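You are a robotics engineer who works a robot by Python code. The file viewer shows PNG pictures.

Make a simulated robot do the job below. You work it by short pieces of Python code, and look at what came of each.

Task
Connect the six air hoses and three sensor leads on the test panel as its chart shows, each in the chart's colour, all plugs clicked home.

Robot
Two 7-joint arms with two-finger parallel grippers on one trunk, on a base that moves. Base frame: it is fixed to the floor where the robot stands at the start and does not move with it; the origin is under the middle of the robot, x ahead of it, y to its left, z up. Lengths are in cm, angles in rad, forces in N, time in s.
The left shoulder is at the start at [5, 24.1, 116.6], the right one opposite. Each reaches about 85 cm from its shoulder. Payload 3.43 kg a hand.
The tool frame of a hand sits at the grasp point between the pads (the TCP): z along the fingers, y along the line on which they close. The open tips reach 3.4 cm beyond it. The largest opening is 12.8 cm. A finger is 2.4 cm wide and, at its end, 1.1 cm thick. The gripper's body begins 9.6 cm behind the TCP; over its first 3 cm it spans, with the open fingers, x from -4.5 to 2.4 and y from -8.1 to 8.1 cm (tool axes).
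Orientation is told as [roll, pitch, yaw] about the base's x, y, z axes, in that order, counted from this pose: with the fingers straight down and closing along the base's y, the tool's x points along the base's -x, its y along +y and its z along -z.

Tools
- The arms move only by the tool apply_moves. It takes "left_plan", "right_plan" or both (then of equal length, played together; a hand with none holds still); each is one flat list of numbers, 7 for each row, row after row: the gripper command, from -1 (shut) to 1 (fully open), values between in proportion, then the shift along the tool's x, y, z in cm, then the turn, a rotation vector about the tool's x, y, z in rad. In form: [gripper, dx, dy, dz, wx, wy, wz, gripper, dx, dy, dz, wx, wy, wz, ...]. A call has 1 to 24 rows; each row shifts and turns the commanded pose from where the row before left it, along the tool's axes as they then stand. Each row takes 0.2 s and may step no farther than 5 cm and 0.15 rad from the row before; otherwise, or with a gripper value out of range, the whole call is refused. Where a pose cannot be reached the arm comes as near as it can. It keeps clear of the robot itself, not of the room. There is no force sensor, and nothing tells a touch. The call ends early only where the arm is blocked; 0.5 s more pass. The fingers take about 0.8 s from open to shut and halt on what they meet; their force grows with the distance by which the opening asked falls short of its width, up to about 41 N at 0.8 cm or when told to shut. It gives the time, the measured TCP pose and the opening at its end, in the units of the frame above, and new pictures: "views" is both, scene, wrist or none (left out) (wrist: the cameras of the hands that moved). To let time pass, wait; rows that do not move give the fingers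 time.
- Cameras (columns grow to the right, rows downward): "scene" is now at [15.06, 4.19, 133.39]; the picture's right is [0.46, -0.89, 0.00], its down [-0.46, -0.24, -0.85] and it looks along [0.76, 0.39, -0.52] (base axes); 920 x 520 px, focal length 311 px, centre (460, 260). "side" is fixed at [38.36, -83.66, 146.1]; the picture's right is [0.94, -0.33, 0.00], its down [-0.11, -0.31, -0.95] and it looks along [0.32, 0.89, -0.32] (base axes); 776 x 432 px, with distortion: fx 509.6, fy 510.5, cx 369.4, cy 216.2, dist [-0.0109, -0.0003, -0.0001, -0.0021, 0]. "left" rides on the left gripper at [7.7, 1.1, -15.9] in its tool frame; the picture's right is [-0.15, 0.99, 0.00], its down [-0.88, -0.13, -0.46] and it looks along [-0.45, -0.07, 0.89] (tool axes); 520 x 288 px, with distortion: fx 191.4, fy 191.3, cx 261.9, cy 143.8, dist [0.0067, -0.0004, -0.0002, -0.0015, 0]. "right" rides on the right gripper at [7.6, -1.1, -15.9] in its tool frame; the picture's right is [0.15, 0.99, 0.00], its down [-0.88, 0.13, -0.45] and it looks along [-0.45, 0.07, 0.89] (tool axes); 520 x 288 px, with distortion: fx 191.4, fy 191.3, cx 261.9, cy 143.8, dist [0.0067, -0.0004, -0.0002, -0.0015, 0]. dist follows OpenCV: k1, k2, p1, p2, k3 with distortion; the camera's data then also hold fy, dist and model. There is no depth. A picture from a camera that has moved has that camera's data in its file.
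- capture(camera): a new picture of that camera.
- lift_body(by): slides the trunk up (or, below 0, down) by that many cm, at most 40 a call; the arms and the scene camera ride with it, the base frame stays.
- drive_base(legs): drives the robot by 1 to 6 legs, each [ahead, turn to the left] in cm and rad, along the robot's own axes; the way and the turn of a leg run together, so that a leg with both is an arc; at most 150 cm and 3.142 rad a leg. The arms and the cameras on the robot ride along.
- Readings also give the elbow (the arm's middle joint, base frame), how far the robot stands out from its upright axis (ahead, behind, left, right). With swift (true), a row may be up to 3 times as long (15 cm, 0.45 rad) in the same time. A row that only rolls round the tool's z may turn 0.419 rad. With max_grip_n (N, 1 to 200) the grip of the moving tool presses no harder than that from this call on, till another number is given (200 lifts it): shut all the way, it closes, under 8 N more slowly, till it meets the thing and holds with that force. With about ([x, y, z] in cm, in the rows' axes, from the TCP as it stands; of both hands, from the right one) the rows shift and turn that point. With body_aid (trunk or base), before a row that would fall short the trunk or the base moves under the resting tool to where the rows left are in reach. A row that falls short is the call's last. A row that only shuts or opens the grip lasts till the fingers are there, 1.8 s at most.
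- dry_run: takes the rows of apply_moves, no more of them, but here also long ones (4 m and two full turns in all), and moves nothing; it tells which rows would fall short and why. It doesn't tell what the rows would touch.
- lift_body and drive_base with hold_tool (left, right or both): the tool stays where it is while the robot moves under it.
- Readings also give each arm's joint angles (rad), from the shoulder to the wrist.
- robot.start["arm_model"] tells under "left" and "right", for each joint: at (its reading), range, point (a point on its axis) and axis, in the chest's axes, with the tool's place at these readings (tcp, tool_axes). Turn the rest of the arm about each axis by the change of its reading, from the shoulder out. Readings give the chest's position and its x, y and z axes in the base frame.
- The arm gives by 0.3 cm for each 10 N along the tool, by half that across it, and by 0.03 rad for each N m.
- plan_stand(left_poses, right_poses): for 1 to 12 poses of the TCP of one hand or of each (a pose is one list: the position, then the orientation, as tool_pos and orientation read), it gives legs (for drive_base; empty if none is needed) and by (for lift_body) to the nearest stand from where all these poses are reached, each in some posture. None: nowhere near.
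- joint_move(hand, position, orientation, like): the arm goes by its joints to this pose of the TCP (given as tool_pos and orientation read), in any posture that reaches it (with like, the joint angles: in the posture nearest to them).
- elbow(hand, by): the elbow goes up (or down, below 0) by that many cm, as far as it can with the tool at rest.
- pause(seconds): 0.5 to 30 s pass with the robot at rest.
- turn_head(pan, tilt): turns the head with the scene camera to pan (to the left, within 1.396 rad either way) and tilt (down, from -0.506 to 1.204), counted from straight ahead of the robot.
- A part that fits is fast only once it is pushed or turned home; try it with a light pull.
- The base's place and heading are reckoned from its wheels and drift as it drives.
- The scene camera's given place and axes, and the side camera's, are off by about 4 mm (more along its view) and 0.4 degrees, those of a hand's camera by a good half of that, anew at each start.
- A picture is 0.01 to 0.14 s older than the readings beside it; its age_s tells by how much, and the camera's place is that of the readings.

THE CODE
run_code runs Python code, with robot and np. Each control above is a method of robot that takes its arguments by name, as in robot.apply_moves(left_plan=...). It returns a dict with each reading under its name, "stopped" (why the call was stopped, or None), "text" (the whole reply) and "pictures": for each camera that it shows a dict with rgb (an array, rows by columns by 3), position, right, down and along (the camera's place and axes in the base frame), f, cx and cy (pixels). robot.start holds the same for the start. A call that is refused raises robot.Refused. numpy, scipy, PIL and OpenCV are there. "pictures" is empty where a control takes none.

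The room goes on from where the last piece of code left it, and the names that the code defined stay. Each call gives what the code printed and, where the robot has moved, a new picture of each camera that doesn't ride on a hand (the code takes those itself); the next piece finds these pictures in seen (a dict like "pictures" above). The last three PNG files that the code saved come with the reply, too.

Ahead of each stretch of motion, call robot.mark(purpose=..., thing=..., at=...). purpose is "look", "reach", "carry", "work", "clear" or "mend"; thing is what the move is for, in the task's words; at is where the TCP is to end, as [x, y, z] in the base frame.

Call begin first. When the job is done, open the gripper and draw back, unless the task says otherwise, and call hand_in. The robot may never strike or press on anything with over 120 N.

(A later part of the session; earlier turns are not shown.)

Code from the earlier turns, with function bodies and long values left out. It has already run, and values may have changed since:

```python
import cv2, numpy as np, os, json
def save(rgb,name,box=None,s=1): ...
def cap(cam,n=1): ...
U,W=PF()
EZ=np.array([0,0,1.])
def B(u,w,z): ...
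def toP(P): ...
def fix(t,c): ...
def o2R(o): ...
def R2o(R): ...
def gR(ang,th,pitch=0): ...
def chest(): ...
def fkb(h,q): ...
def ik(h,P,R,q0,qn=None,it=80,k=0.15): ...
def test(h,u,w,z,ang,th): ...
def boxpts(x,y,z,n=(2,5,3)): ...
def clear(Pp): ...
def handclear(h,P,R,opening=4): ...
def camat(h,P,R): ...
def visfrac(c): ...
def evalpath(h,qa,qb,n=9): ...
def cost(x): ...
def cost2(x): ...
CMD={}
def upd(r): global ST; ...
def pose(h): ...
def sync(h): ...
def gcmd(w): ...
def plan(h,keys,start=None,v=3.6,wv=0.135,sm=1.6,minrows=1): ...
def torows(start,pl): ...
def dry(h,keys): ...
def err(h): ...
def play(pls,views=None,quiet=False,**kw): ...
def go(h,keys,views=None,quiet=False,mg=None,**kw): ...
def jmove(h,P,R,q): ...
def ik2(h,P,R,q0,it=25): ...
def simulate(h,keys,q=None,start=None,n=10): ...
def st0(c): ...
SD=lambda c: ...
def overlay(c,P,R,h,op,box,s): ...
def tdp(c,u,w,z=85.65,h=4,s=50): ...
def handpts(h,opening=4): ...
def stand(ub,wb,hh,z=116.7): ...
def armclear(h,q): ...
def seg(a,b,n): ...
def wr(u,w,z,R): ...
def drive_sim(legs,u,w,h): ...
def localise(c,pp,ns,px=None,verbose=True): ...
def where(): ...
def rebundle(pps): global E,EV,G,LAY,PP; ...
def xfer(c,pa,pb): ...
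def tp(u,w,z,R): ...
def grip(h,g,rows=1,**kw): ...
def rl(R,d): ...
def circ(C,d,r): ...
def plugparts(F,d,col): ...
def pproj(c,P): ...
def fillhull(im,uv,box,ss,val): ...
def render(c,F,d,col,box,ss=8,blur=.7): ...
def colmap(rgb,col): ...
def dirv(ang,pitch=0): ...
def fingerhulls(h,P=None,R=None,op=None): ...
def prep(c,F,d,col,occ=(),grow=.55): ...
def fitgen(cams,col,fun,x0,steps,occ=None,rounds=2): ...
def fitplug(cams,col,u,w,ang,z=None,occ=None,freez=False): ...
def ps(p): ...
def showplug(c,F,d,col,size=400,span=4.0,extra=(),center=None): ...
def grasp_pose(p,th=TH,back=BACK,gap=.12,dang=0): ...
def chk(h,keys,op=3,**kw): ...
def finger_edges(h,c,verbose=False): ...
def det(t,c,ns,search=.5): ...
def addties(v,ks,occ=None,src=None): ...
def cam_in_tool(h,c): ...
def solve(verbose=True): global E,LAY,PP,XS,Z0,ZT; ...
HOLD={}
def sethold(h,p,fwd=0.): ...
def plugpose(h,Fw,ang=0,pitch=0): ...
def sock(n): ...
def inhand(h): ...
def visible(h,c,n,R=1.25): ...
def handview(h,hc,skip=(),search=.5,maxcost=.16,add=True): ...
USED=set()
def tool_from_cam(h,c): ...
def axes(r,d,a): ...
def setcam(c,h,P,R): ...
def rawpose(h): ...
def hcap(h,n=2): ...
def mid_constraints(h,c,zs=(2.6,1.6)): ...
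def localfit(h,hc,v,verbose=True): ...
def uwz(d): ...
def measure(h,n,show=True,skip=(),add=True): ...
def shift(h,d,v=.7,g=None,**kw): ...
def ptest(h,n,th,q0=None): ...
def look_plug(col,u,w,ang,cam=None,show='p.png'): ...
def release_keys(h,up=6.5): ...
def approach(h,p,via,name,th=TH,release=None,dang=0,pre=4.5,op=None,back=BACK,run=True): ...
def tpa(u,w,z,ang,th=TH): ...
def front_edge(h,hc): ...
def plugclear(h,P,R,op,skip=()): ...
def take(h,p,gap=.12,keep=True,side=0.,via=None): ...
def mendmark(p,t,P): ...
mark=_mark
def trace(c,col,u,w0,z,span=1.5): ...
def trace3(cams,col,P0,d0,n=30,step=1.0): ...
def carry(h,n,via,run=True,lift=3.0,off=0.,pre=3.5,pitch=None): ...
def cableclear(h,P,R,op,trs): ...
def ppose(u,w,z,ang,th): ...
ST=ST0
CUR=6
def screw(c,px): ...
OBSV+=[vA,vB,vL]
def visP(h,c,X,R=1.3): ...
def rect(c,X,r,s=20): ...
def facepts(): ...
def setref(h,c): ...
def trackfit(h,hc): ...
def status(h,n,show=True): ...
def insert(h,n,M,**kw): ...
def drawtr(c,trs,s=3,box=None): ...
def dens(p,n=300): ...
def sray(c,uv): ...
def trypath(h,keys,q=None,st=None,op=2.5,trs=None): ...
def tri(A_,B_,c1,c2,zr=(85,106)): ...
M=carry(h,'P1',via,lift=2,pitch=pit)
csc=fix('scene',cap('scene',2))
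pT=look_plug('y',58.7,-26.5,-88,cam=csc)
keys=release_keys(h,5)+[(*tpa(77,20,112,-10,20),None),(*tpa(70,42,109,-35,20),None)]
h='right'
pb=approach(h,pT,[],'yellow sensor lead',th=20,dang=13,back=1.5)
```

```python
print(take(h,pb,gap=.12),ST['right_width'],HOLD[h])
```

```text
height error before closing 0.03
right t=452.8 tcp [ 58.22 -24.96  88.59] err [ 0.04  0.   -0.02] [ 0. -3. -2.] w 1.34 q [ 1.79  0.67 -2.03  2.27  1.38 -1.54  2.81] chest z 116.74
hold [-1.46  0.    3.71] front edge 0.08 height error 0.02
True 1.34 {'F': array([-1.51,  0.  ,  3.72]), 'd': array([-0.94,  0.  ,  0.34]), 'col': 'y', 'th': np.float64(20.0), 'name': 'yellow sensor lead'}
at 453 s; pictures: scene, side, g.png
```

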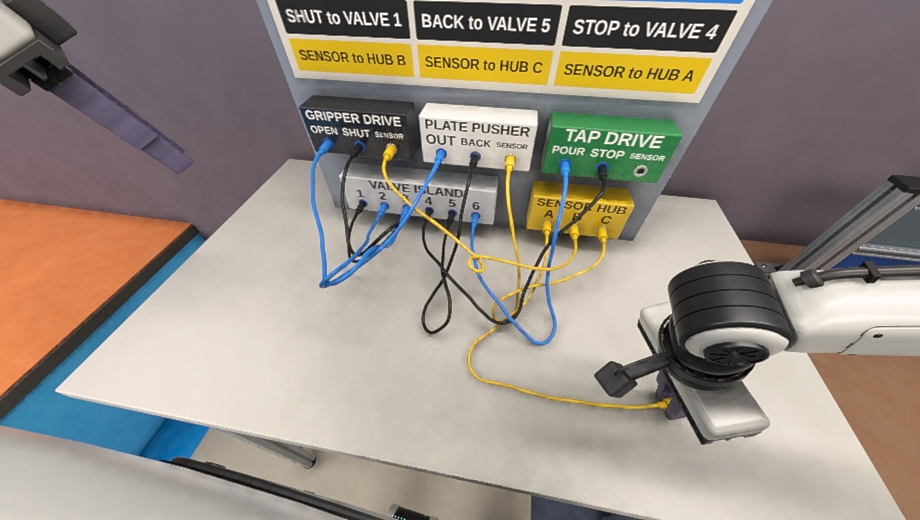

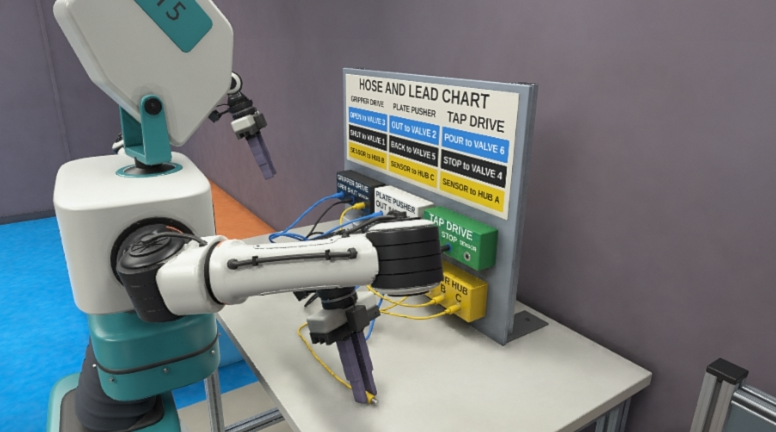

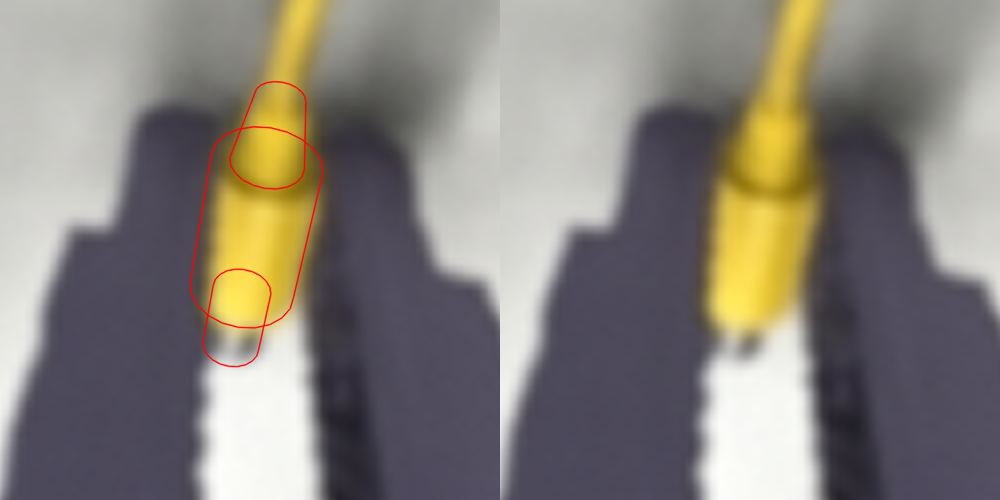

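```python
M=carry(h,'T3',[(61.5,-27,92,-68),(68.5,-25.5,99.5,-42),(76,-22,104,-10)],lift=2)
```

```text
plugs (3.3, 'T2') at the end (3.3, 'T2')
rows 15 clear 2.6 q [ 1.98  0.55 -1.77  1.51  1.65 -1.38  0.88] margin 0.19 err 0.00
right t=456.1 tcp [ 81.64 -20.16 106.79] err [ 0.04  0.04 -0.15] [-3. -2.  0.] w 1.34 q [ 1.93  0.56 -1.71  1.51  1.61 -1.42  0.88] chest z 116.87

NO SOCKETS
tip-socket [-0.94  0.01 -0.08] dir [1. 0. 0.] | by readings [-0.94  0.01 -0.08] | by cmd [-1. -0.  0.]
at 456 s; pictures: scene, side, m.png
```

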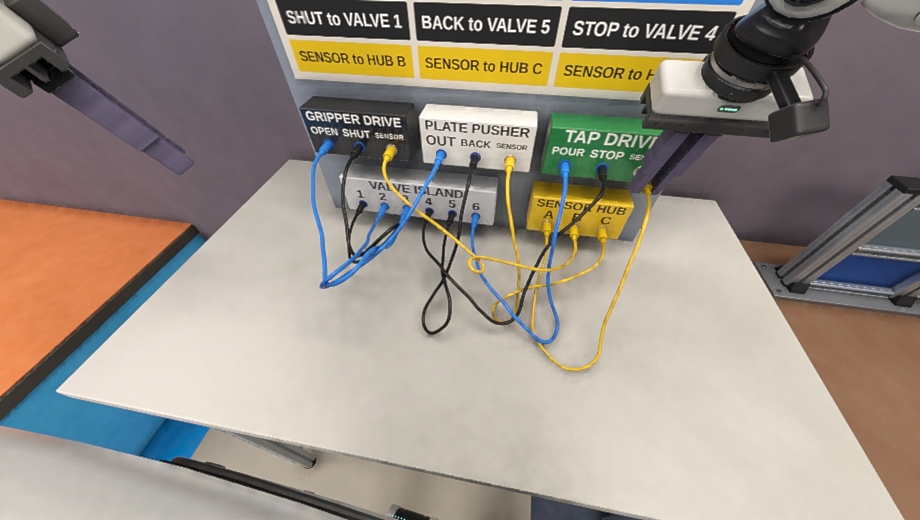

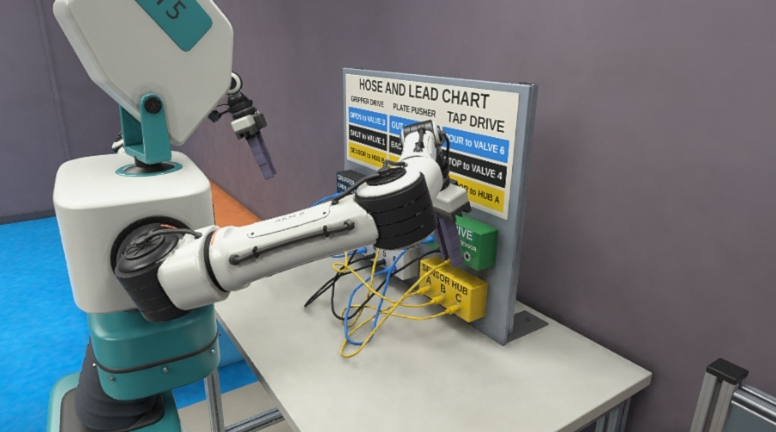

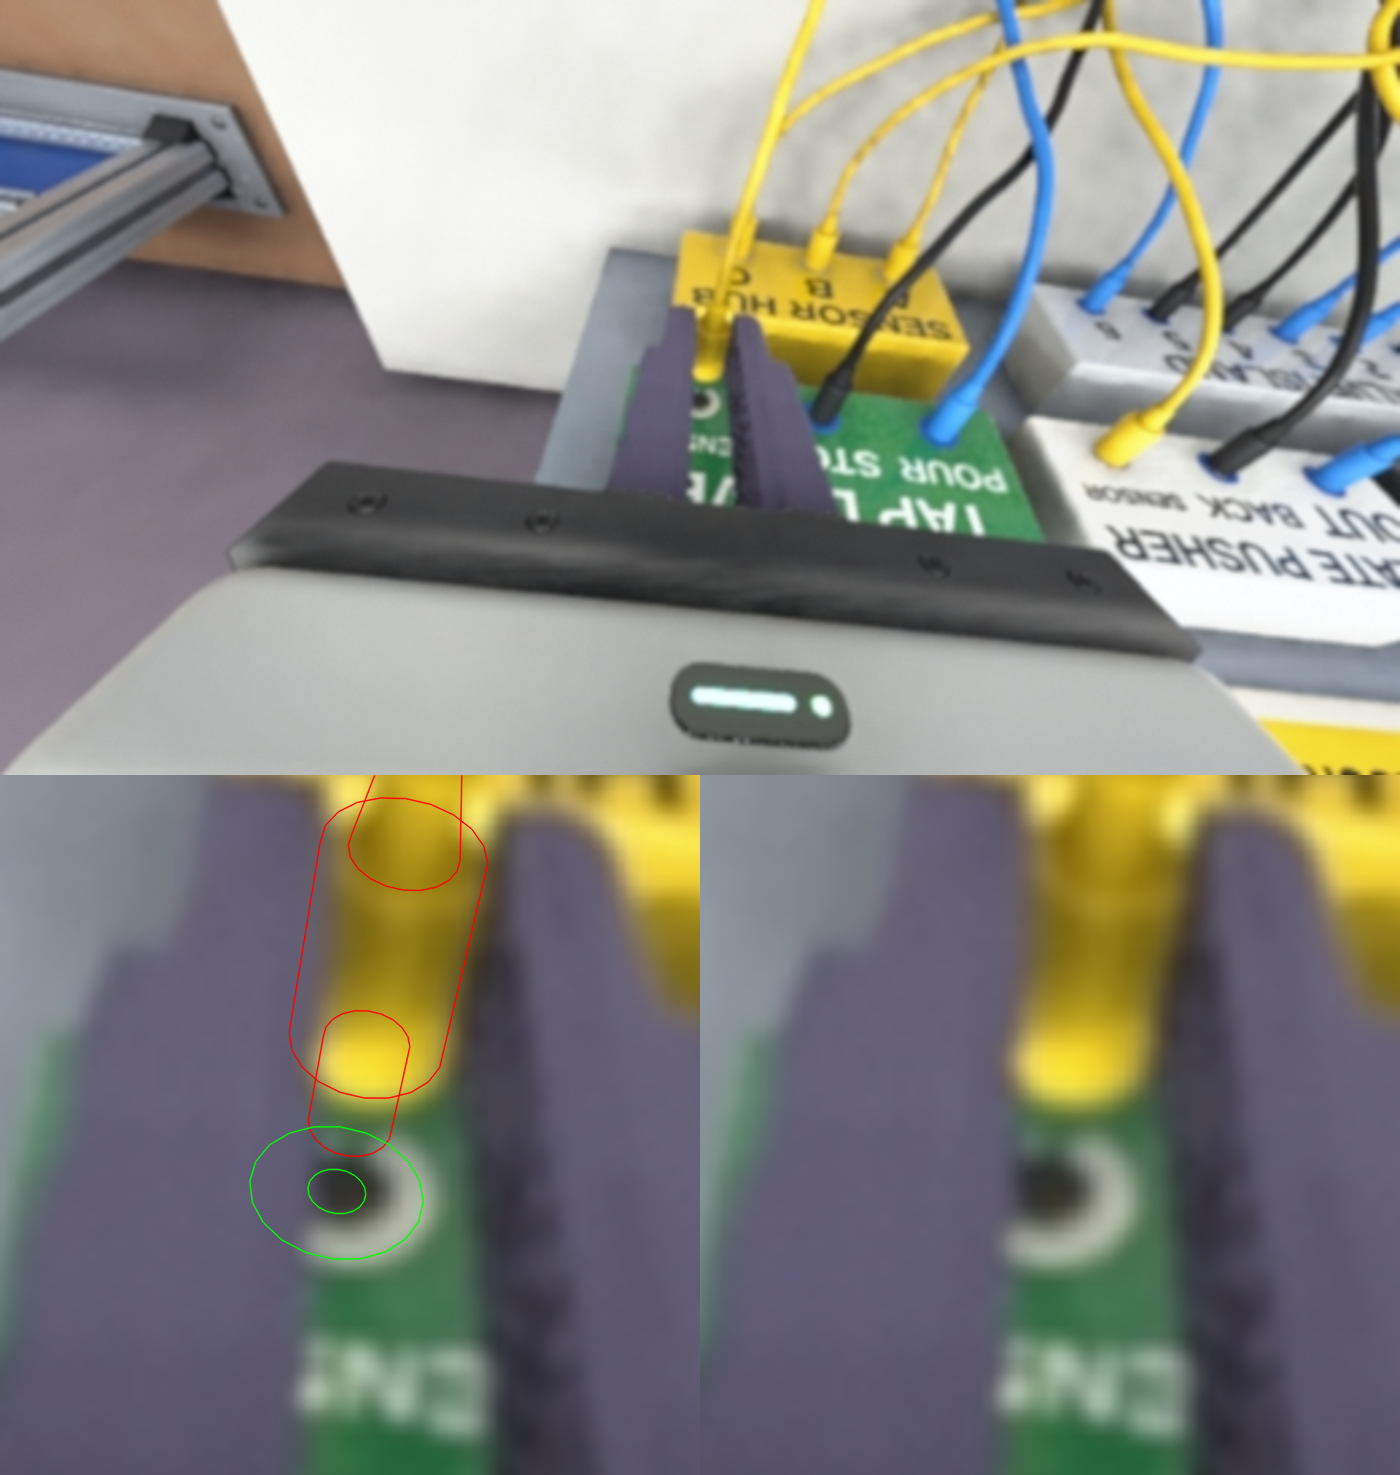

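```python
HOLD[h]['F']=HOLD[h]['F']+HOLD[h]['d']*.06
M=measure(h,'T3',show=False,add=False)
ok=insert(h,'T3',M,dw=.08,dz=-.04);print(sorted(USED),len(USED))
```

```text
NO SOCKETS
tip-socket [-0.88  0.01 -0.08] dir [1. 0. 0.] | by readings [-0.88  0.01 -0.08] | by cmd [-0.94  0.    0.  ]
ref patches 29

tracked 22 median px 0.13 F-socket seen [ 0.05  0.04 -0.04] read [ 0.08  0.08 -0.09] cmd [0.84 0.07 0.04] rot err [ 1. 17.  1.]

tracked 21 median px 0.08 F-socket seen [ 0.06  0.03 -0.07] read [ 0.13  0.05 -0.08] cmd [-0.25  0.07  0.04] rot err [-1. -6.  3.]
T3 HOME AND HOLDS width 1.34
['G1', 'G2', 'G3', 'HA', 'HB', 'HC', 'P1', 'P2', 'P3', 'T1', 'T2', 'T3', 'V1', 'V2', 'V3', 'V4', 'V5', 'V6'] 18
at 459 s; pictures: scene, side, i.png
```

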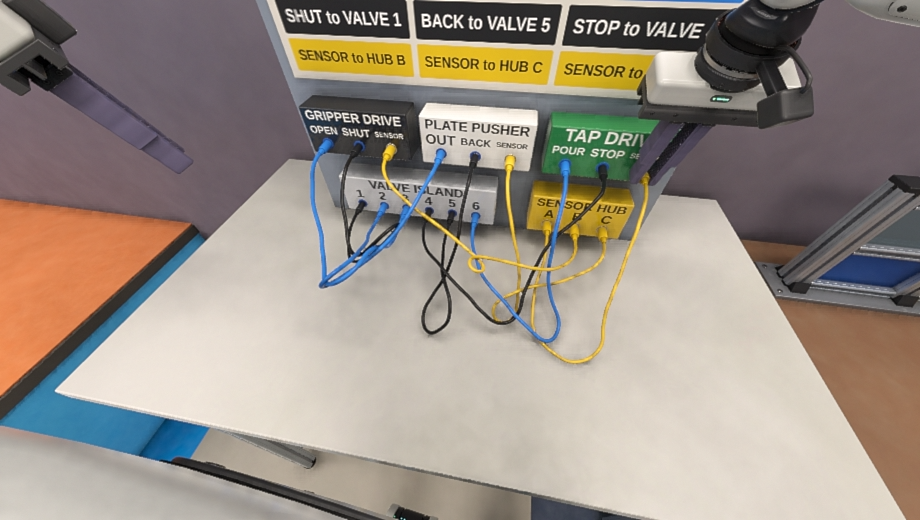

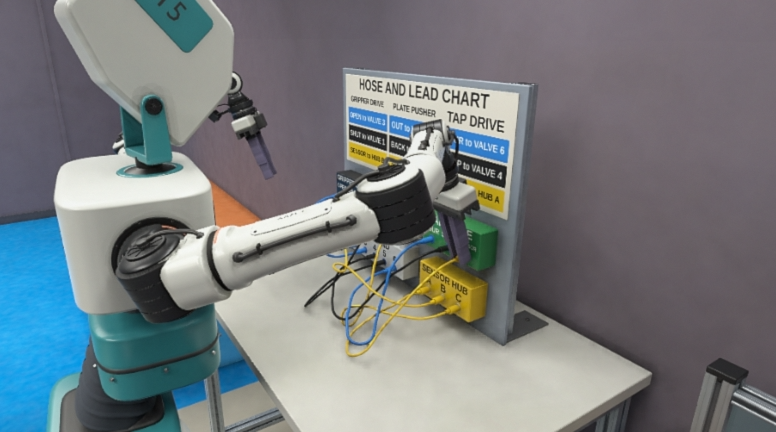

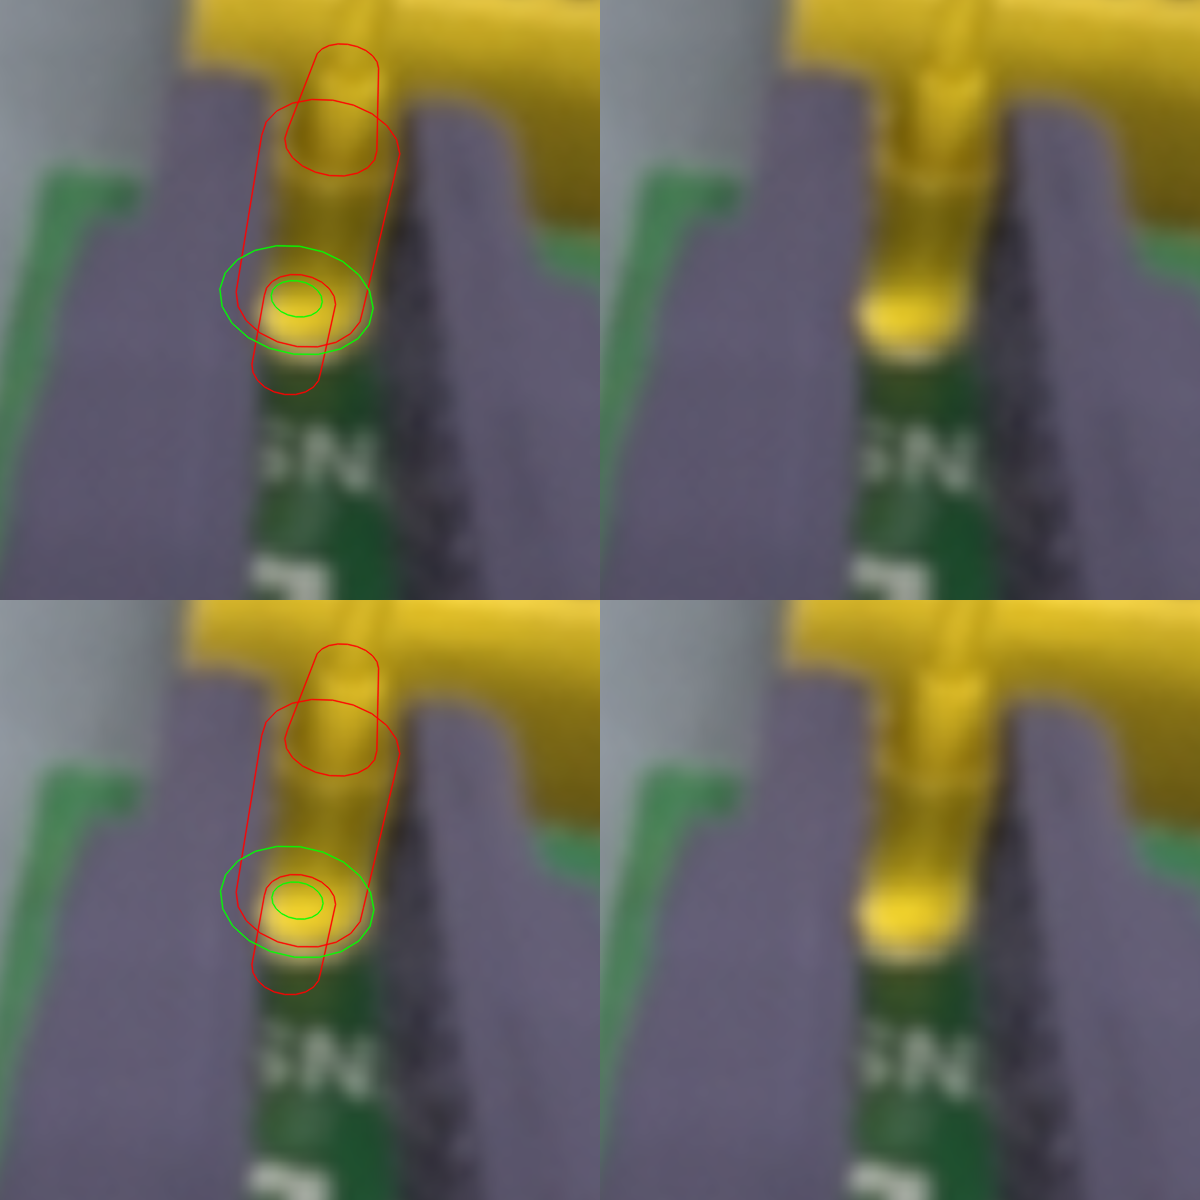

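```python
COL=dict(G1='b',G2='k',G3='y',P1='b',P2='k',P3='y',T1='b',T2='k',T3='y',V1='k',V2='b',V3='b',V4='k',V5='k',V6='b',HA='y',HB='y',HC='y')
def sheet(c,ns,size=260,span=3.2,gam=.7):
    c=dict(c);c['rgb']=((c['rgb']/255.)**gam*255).astype(np.uint8);rows=[]
    for i in range(0,len(ns),6):
        a=[];b=[]
        for n in (ns[i:i+6]+[ns[0]]*6)[:6]:
            x=showplug(c,sock(n),U,COL[n],size,span,center=sock(n)-U*1.3);cv2.putText(x,n,(4,20),0,.7,(255,255,255),2);a.append(x)
            b.append(showplug(c,sock(n)+EZ*1e3,U,COL[n],size,span,center=sock(n)-U*1.3))
        rows+=[np.hstack(a),np.hstack(b)]
    return np.vstack(rows)
csc=fix('scene',cap('scene',8));save(sheet(csc,list(COL)),'a.png')
hl=hcap('left',4);hr=hcap('right',4);save(hl['rgb'],'b.png',s=3);save(hr['rgb'],'c.png',(220,0,520,200),5)
```

```text
at 459 s; pictures: a.png, b.png, c.png
```

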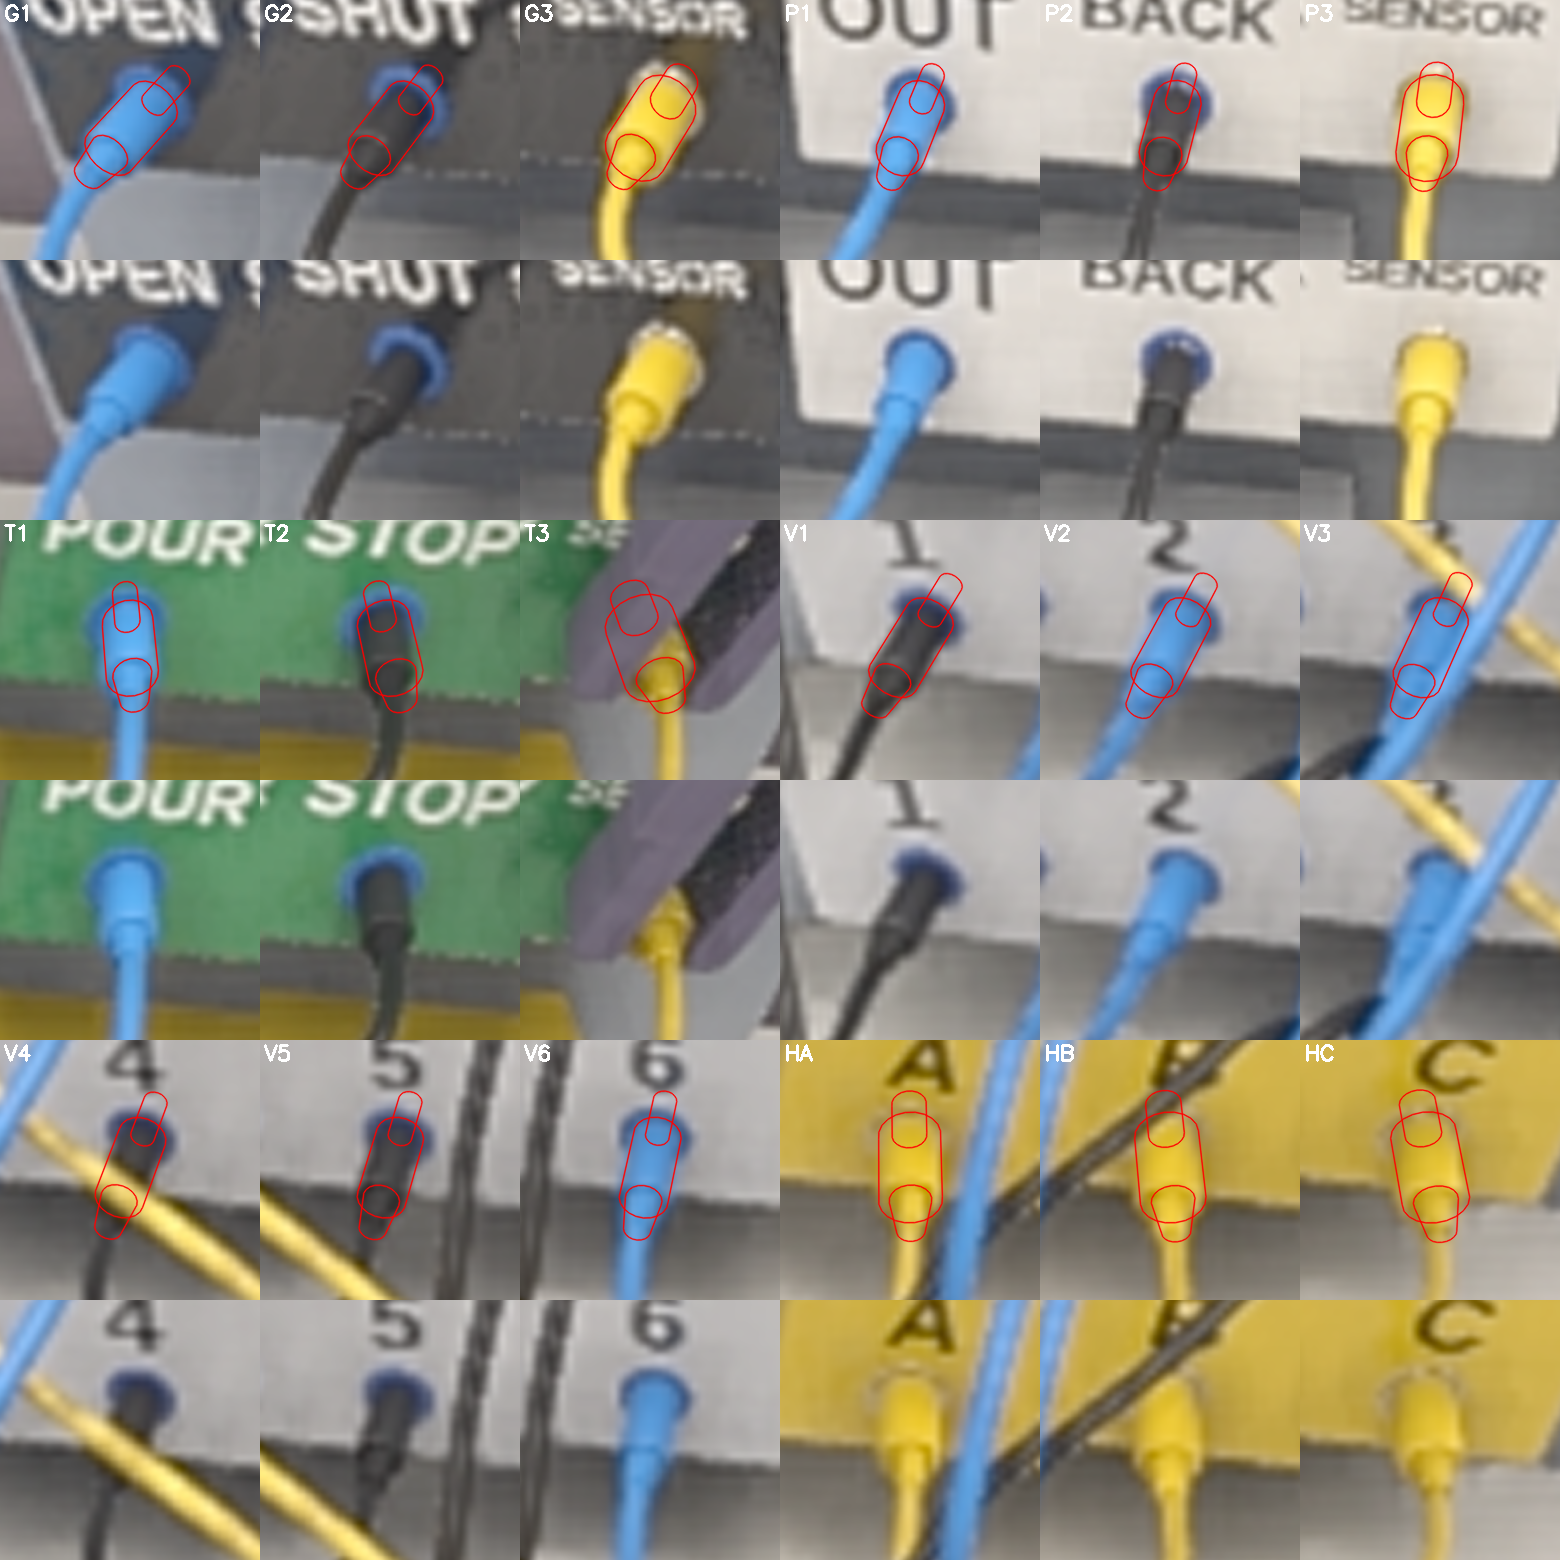

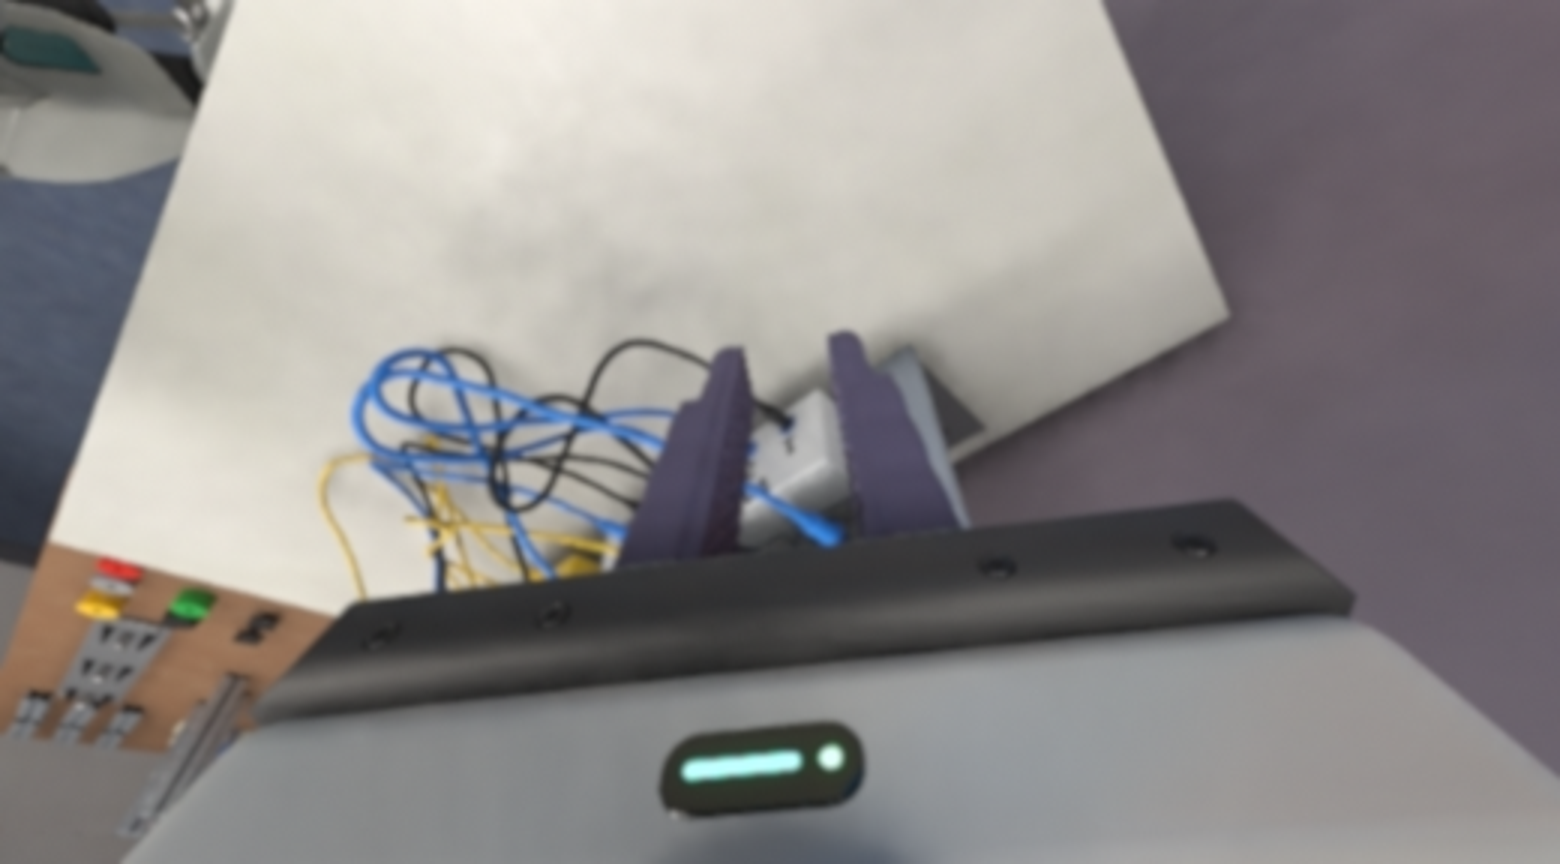

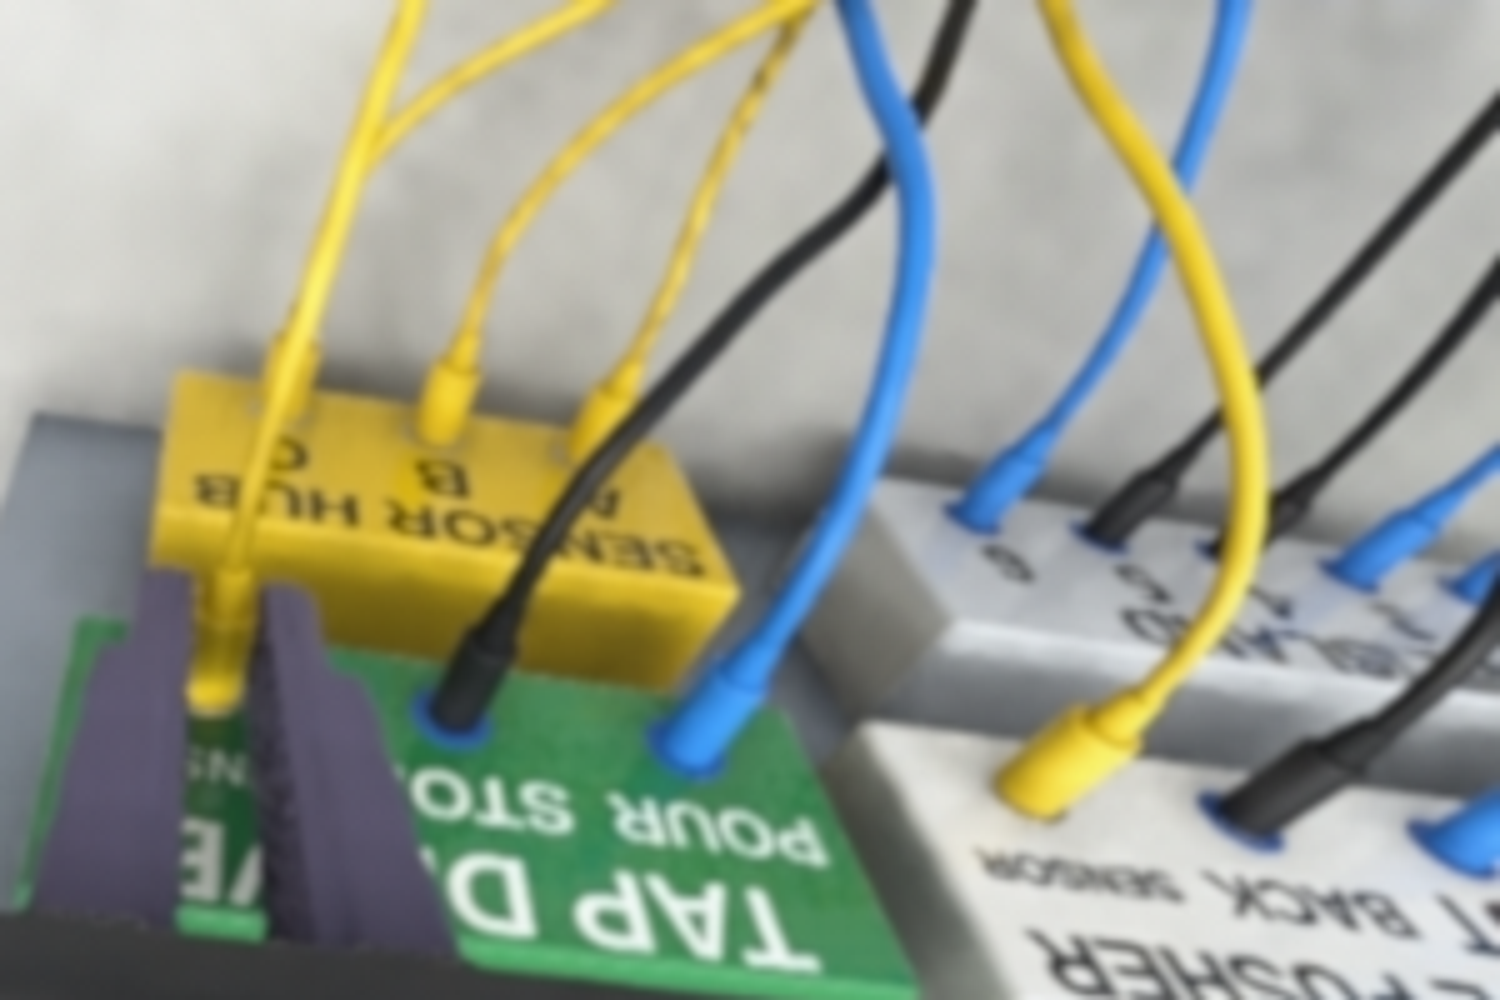

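```python
def crop(c,n,size=380,span=2.6,gam=.65,ov=False):
    c=dict(c);c['rgb']=((c['rgb']/255.)**gam*255).astype(np.uint8)
    x=showplug(c,sock(n)+(0 if ov else EZ*1e3),U,COL[n],size,span,[circ(sock(n),U,.95)] if ov else [],center=sock(n)-U*1.0);cv2.putText(x,n,(4,20),0,.7,(255,0,0),2);return x
cr=fix('right',hcap('right',8));csc=fix('scene',cap('scene',12))
save(np.vstack([np.hstack([crop(c_,n,ov=ov) for n in ('P2','T2','V5','P1')]) for c_ in (csc,cr) for ov in (False,True)]),'a.png')
vs=[(i,v) for i,v in enumerate(OBSV) if v['t'] in ('left','right') and v['st']==CUR and 'rgb' in v['c']]
print([(i,v['t'],list(v['D'])) for i,v in vs])
ims=[]
for i,v in vs:
    c_=fix(v['t'],v['c'])
    if visible(v['t'],c_,'P2'):
        x=crop(c_,'P2',300);cv2.putText(x,str(i),(200,20),0,.7,(255,0,0),2);ims.append(x)
while len(ims)%4: ims.append(ims[0]*0)
save(np.vstack([np.hstack(ims[i:i+4]) for i in range(0,len(ims),4)]),'b.png')
```

```text
[(26, 'left', []), (27, 'left', ['V1', 'V2']), (28, 'left', ['G1', 'P1', 'HB']), (29, 'left', ['G1', 'P1', 'V2', 'HB']), (30, 'left', ['P1']), (31, 'left', ['T3'])]
at 459 s; pictures: a.png, b.png
```

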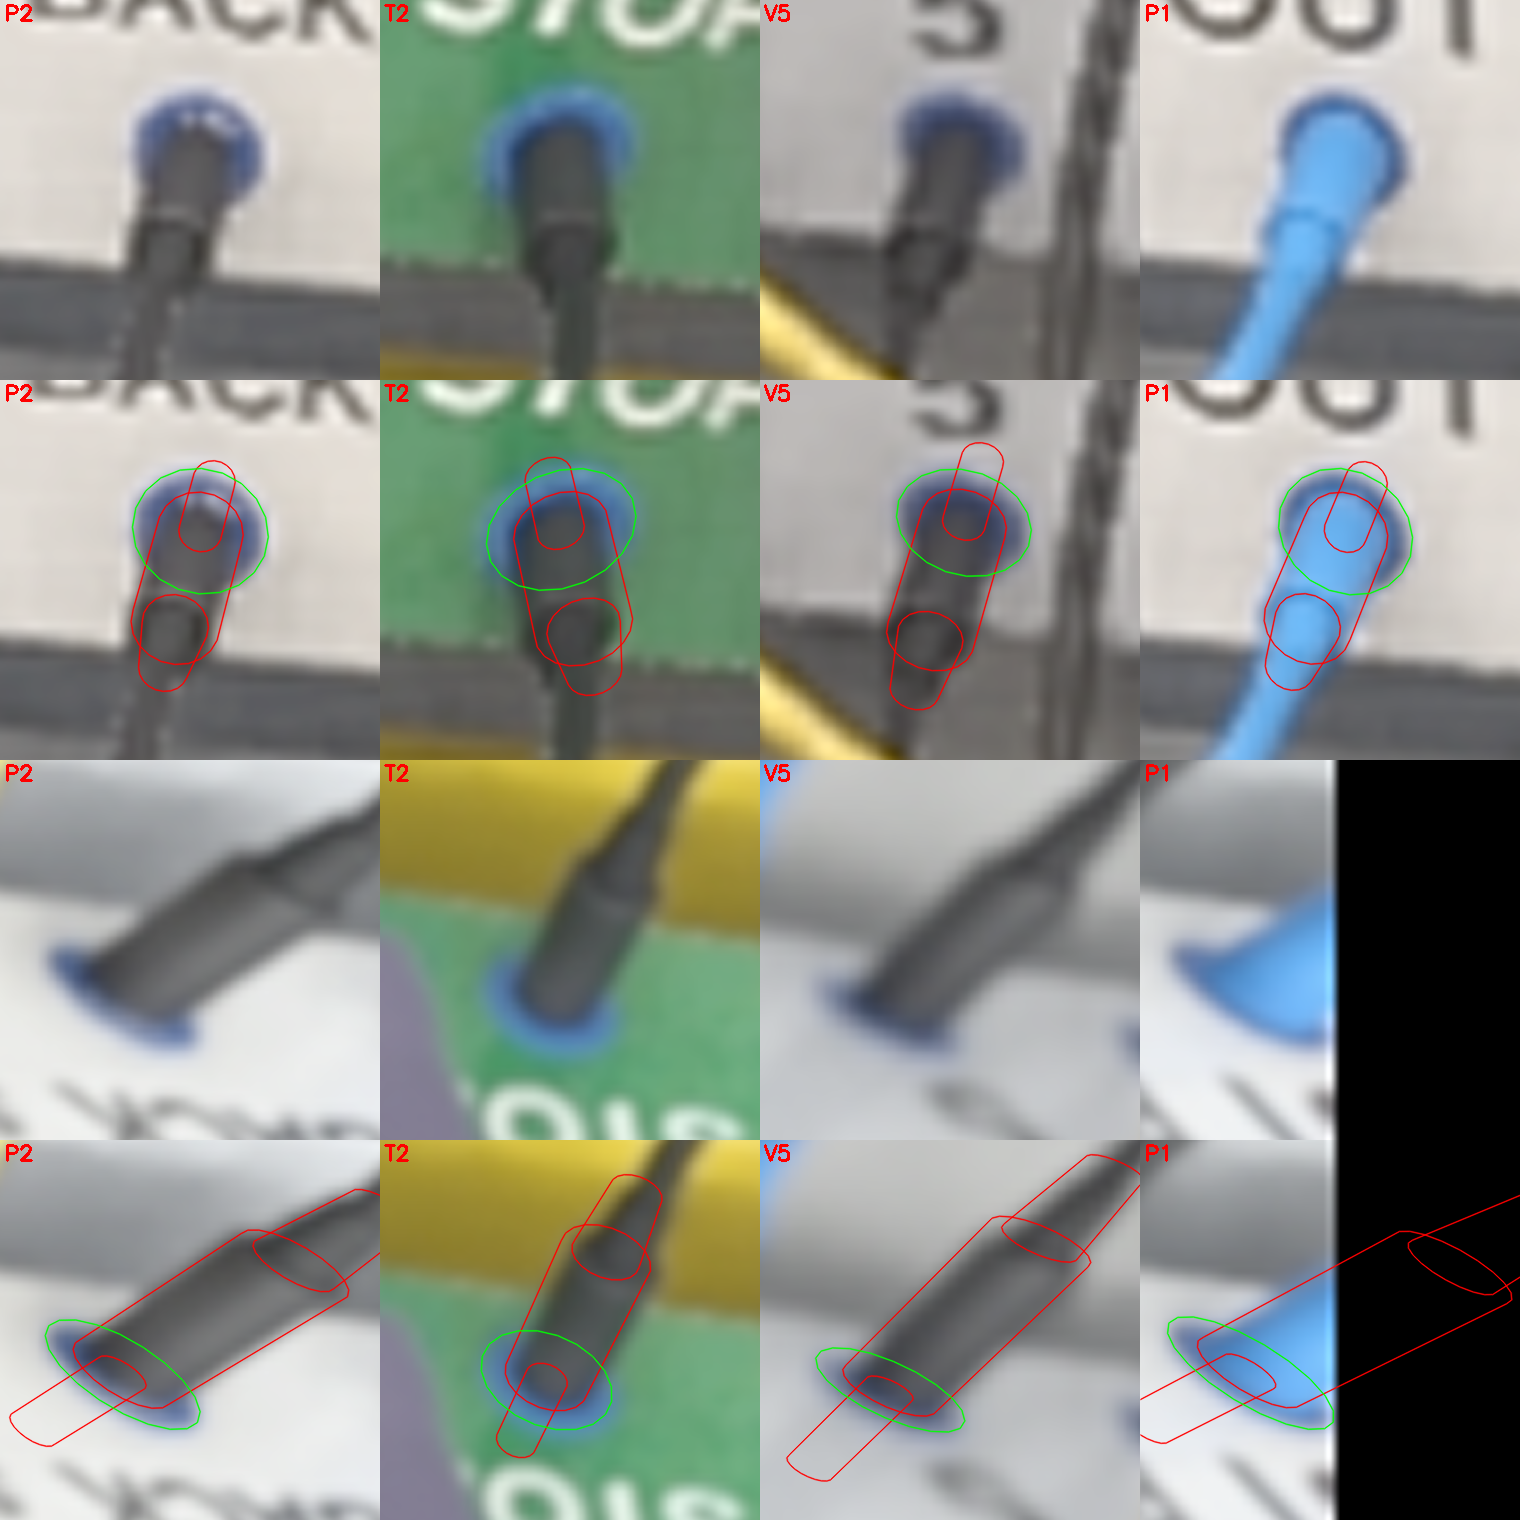

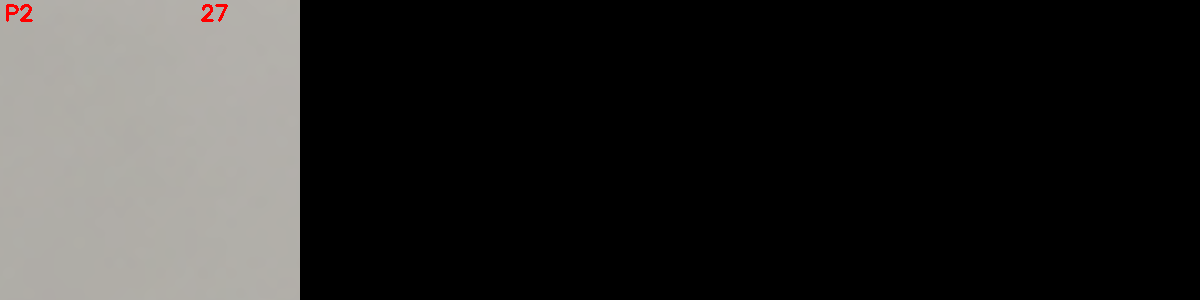

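```python
ims=[]
for i in (28,29,30,31):
    v=OBSV[i];c_=fix(v['t'],v['c'])
    ims.append(np.vstack([crop(c_,n,380) for n in ('P2','G2','T2','P3')]))
save(np.hstack(ims),'b.png')
print([(i,v['t'],v['st'],list(v['D'])) for i,v in enumerate(OBSV)])
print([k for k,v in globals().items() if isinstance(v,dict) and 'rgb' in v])
```

```text
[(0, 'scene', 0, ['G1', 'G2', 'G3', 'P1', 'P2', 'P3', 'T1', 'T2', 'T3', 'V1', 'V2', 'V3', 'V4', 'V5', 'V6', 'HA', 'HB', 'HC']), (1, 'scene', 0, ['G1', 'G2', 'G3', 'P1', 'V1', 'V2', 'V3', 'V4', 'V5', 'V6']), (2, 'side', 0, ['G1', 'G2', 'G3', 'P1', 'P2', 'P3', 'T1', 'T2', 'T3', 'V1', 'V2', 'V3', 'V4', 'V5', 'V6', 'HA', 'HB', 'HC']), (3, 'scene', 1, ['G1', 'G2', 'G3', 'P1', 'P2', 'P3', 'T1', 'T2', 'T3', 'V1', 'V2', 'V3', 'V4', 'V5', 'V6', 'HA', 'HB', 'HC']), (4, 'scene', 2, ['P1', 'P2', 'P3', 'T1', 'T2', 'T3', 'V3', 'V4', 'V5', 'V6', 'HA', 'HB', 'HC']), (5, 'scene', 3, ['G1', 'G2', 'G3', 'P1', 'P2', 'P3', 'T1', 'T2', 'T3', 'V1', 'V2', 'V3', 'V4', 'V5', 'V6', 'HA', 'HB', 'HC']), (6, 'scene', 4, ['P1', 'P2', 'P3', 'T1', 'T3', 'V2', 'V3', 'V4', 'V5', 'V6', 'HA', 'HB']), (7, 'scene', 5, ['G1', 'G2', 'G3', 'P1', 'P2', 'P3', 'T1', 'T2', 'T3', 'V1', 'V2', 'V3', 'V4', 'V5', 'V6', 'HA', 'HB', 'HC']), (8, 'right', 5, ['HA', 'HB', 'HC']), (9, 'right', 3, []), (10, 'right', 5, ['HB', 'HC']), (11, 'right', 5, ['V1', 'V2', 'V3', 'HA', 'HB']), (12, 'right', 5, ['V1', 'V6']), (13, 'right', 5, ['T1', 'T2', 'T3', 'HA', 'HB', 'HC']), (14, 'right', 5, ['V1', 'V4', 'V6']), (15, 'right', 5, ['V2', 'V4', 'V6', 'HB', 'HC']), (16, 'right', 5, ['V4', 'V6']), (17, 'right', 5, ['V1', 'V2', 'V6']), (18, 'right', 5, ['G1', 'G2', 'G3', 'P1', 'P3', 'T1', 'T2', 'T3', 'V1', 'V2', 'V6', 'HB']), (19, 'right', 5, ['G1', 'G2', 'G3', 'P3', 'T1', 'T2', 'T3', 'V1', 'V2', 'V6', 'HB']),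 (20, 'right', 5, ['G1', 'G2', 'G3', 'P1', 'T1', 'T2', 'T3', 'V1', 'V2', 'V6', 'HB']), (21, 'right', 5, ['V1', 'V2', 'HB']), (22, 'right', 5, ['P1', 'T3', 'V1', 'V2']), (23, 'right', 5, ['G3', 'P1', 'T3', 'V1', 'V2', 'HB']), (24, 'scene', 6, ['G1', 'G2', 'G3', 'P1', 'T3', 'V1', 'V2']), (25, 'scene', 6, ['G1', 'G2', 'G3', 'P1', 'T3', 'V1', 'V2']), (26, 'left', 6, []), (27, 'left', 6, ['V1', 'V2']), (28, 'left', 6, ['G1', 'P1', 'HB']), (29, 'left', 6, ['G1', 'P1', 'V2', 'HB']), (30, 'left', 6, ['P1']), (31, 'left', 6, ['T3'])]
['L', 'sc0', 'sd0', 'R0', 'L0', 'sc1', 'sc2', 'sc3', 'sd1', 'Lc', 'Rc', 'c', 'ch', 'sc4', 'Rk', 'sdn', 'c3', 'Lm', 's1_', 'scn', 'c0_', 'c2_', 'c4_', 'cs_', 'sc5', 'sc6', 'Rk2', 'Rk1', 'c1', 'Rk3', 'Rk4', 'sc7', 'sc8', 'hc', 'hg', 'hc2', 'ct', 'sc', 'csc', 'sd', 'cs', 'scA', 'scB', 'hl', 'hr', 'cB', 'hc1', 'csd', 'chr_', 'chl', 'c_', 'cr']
at 459 s; pictures: b.png
```

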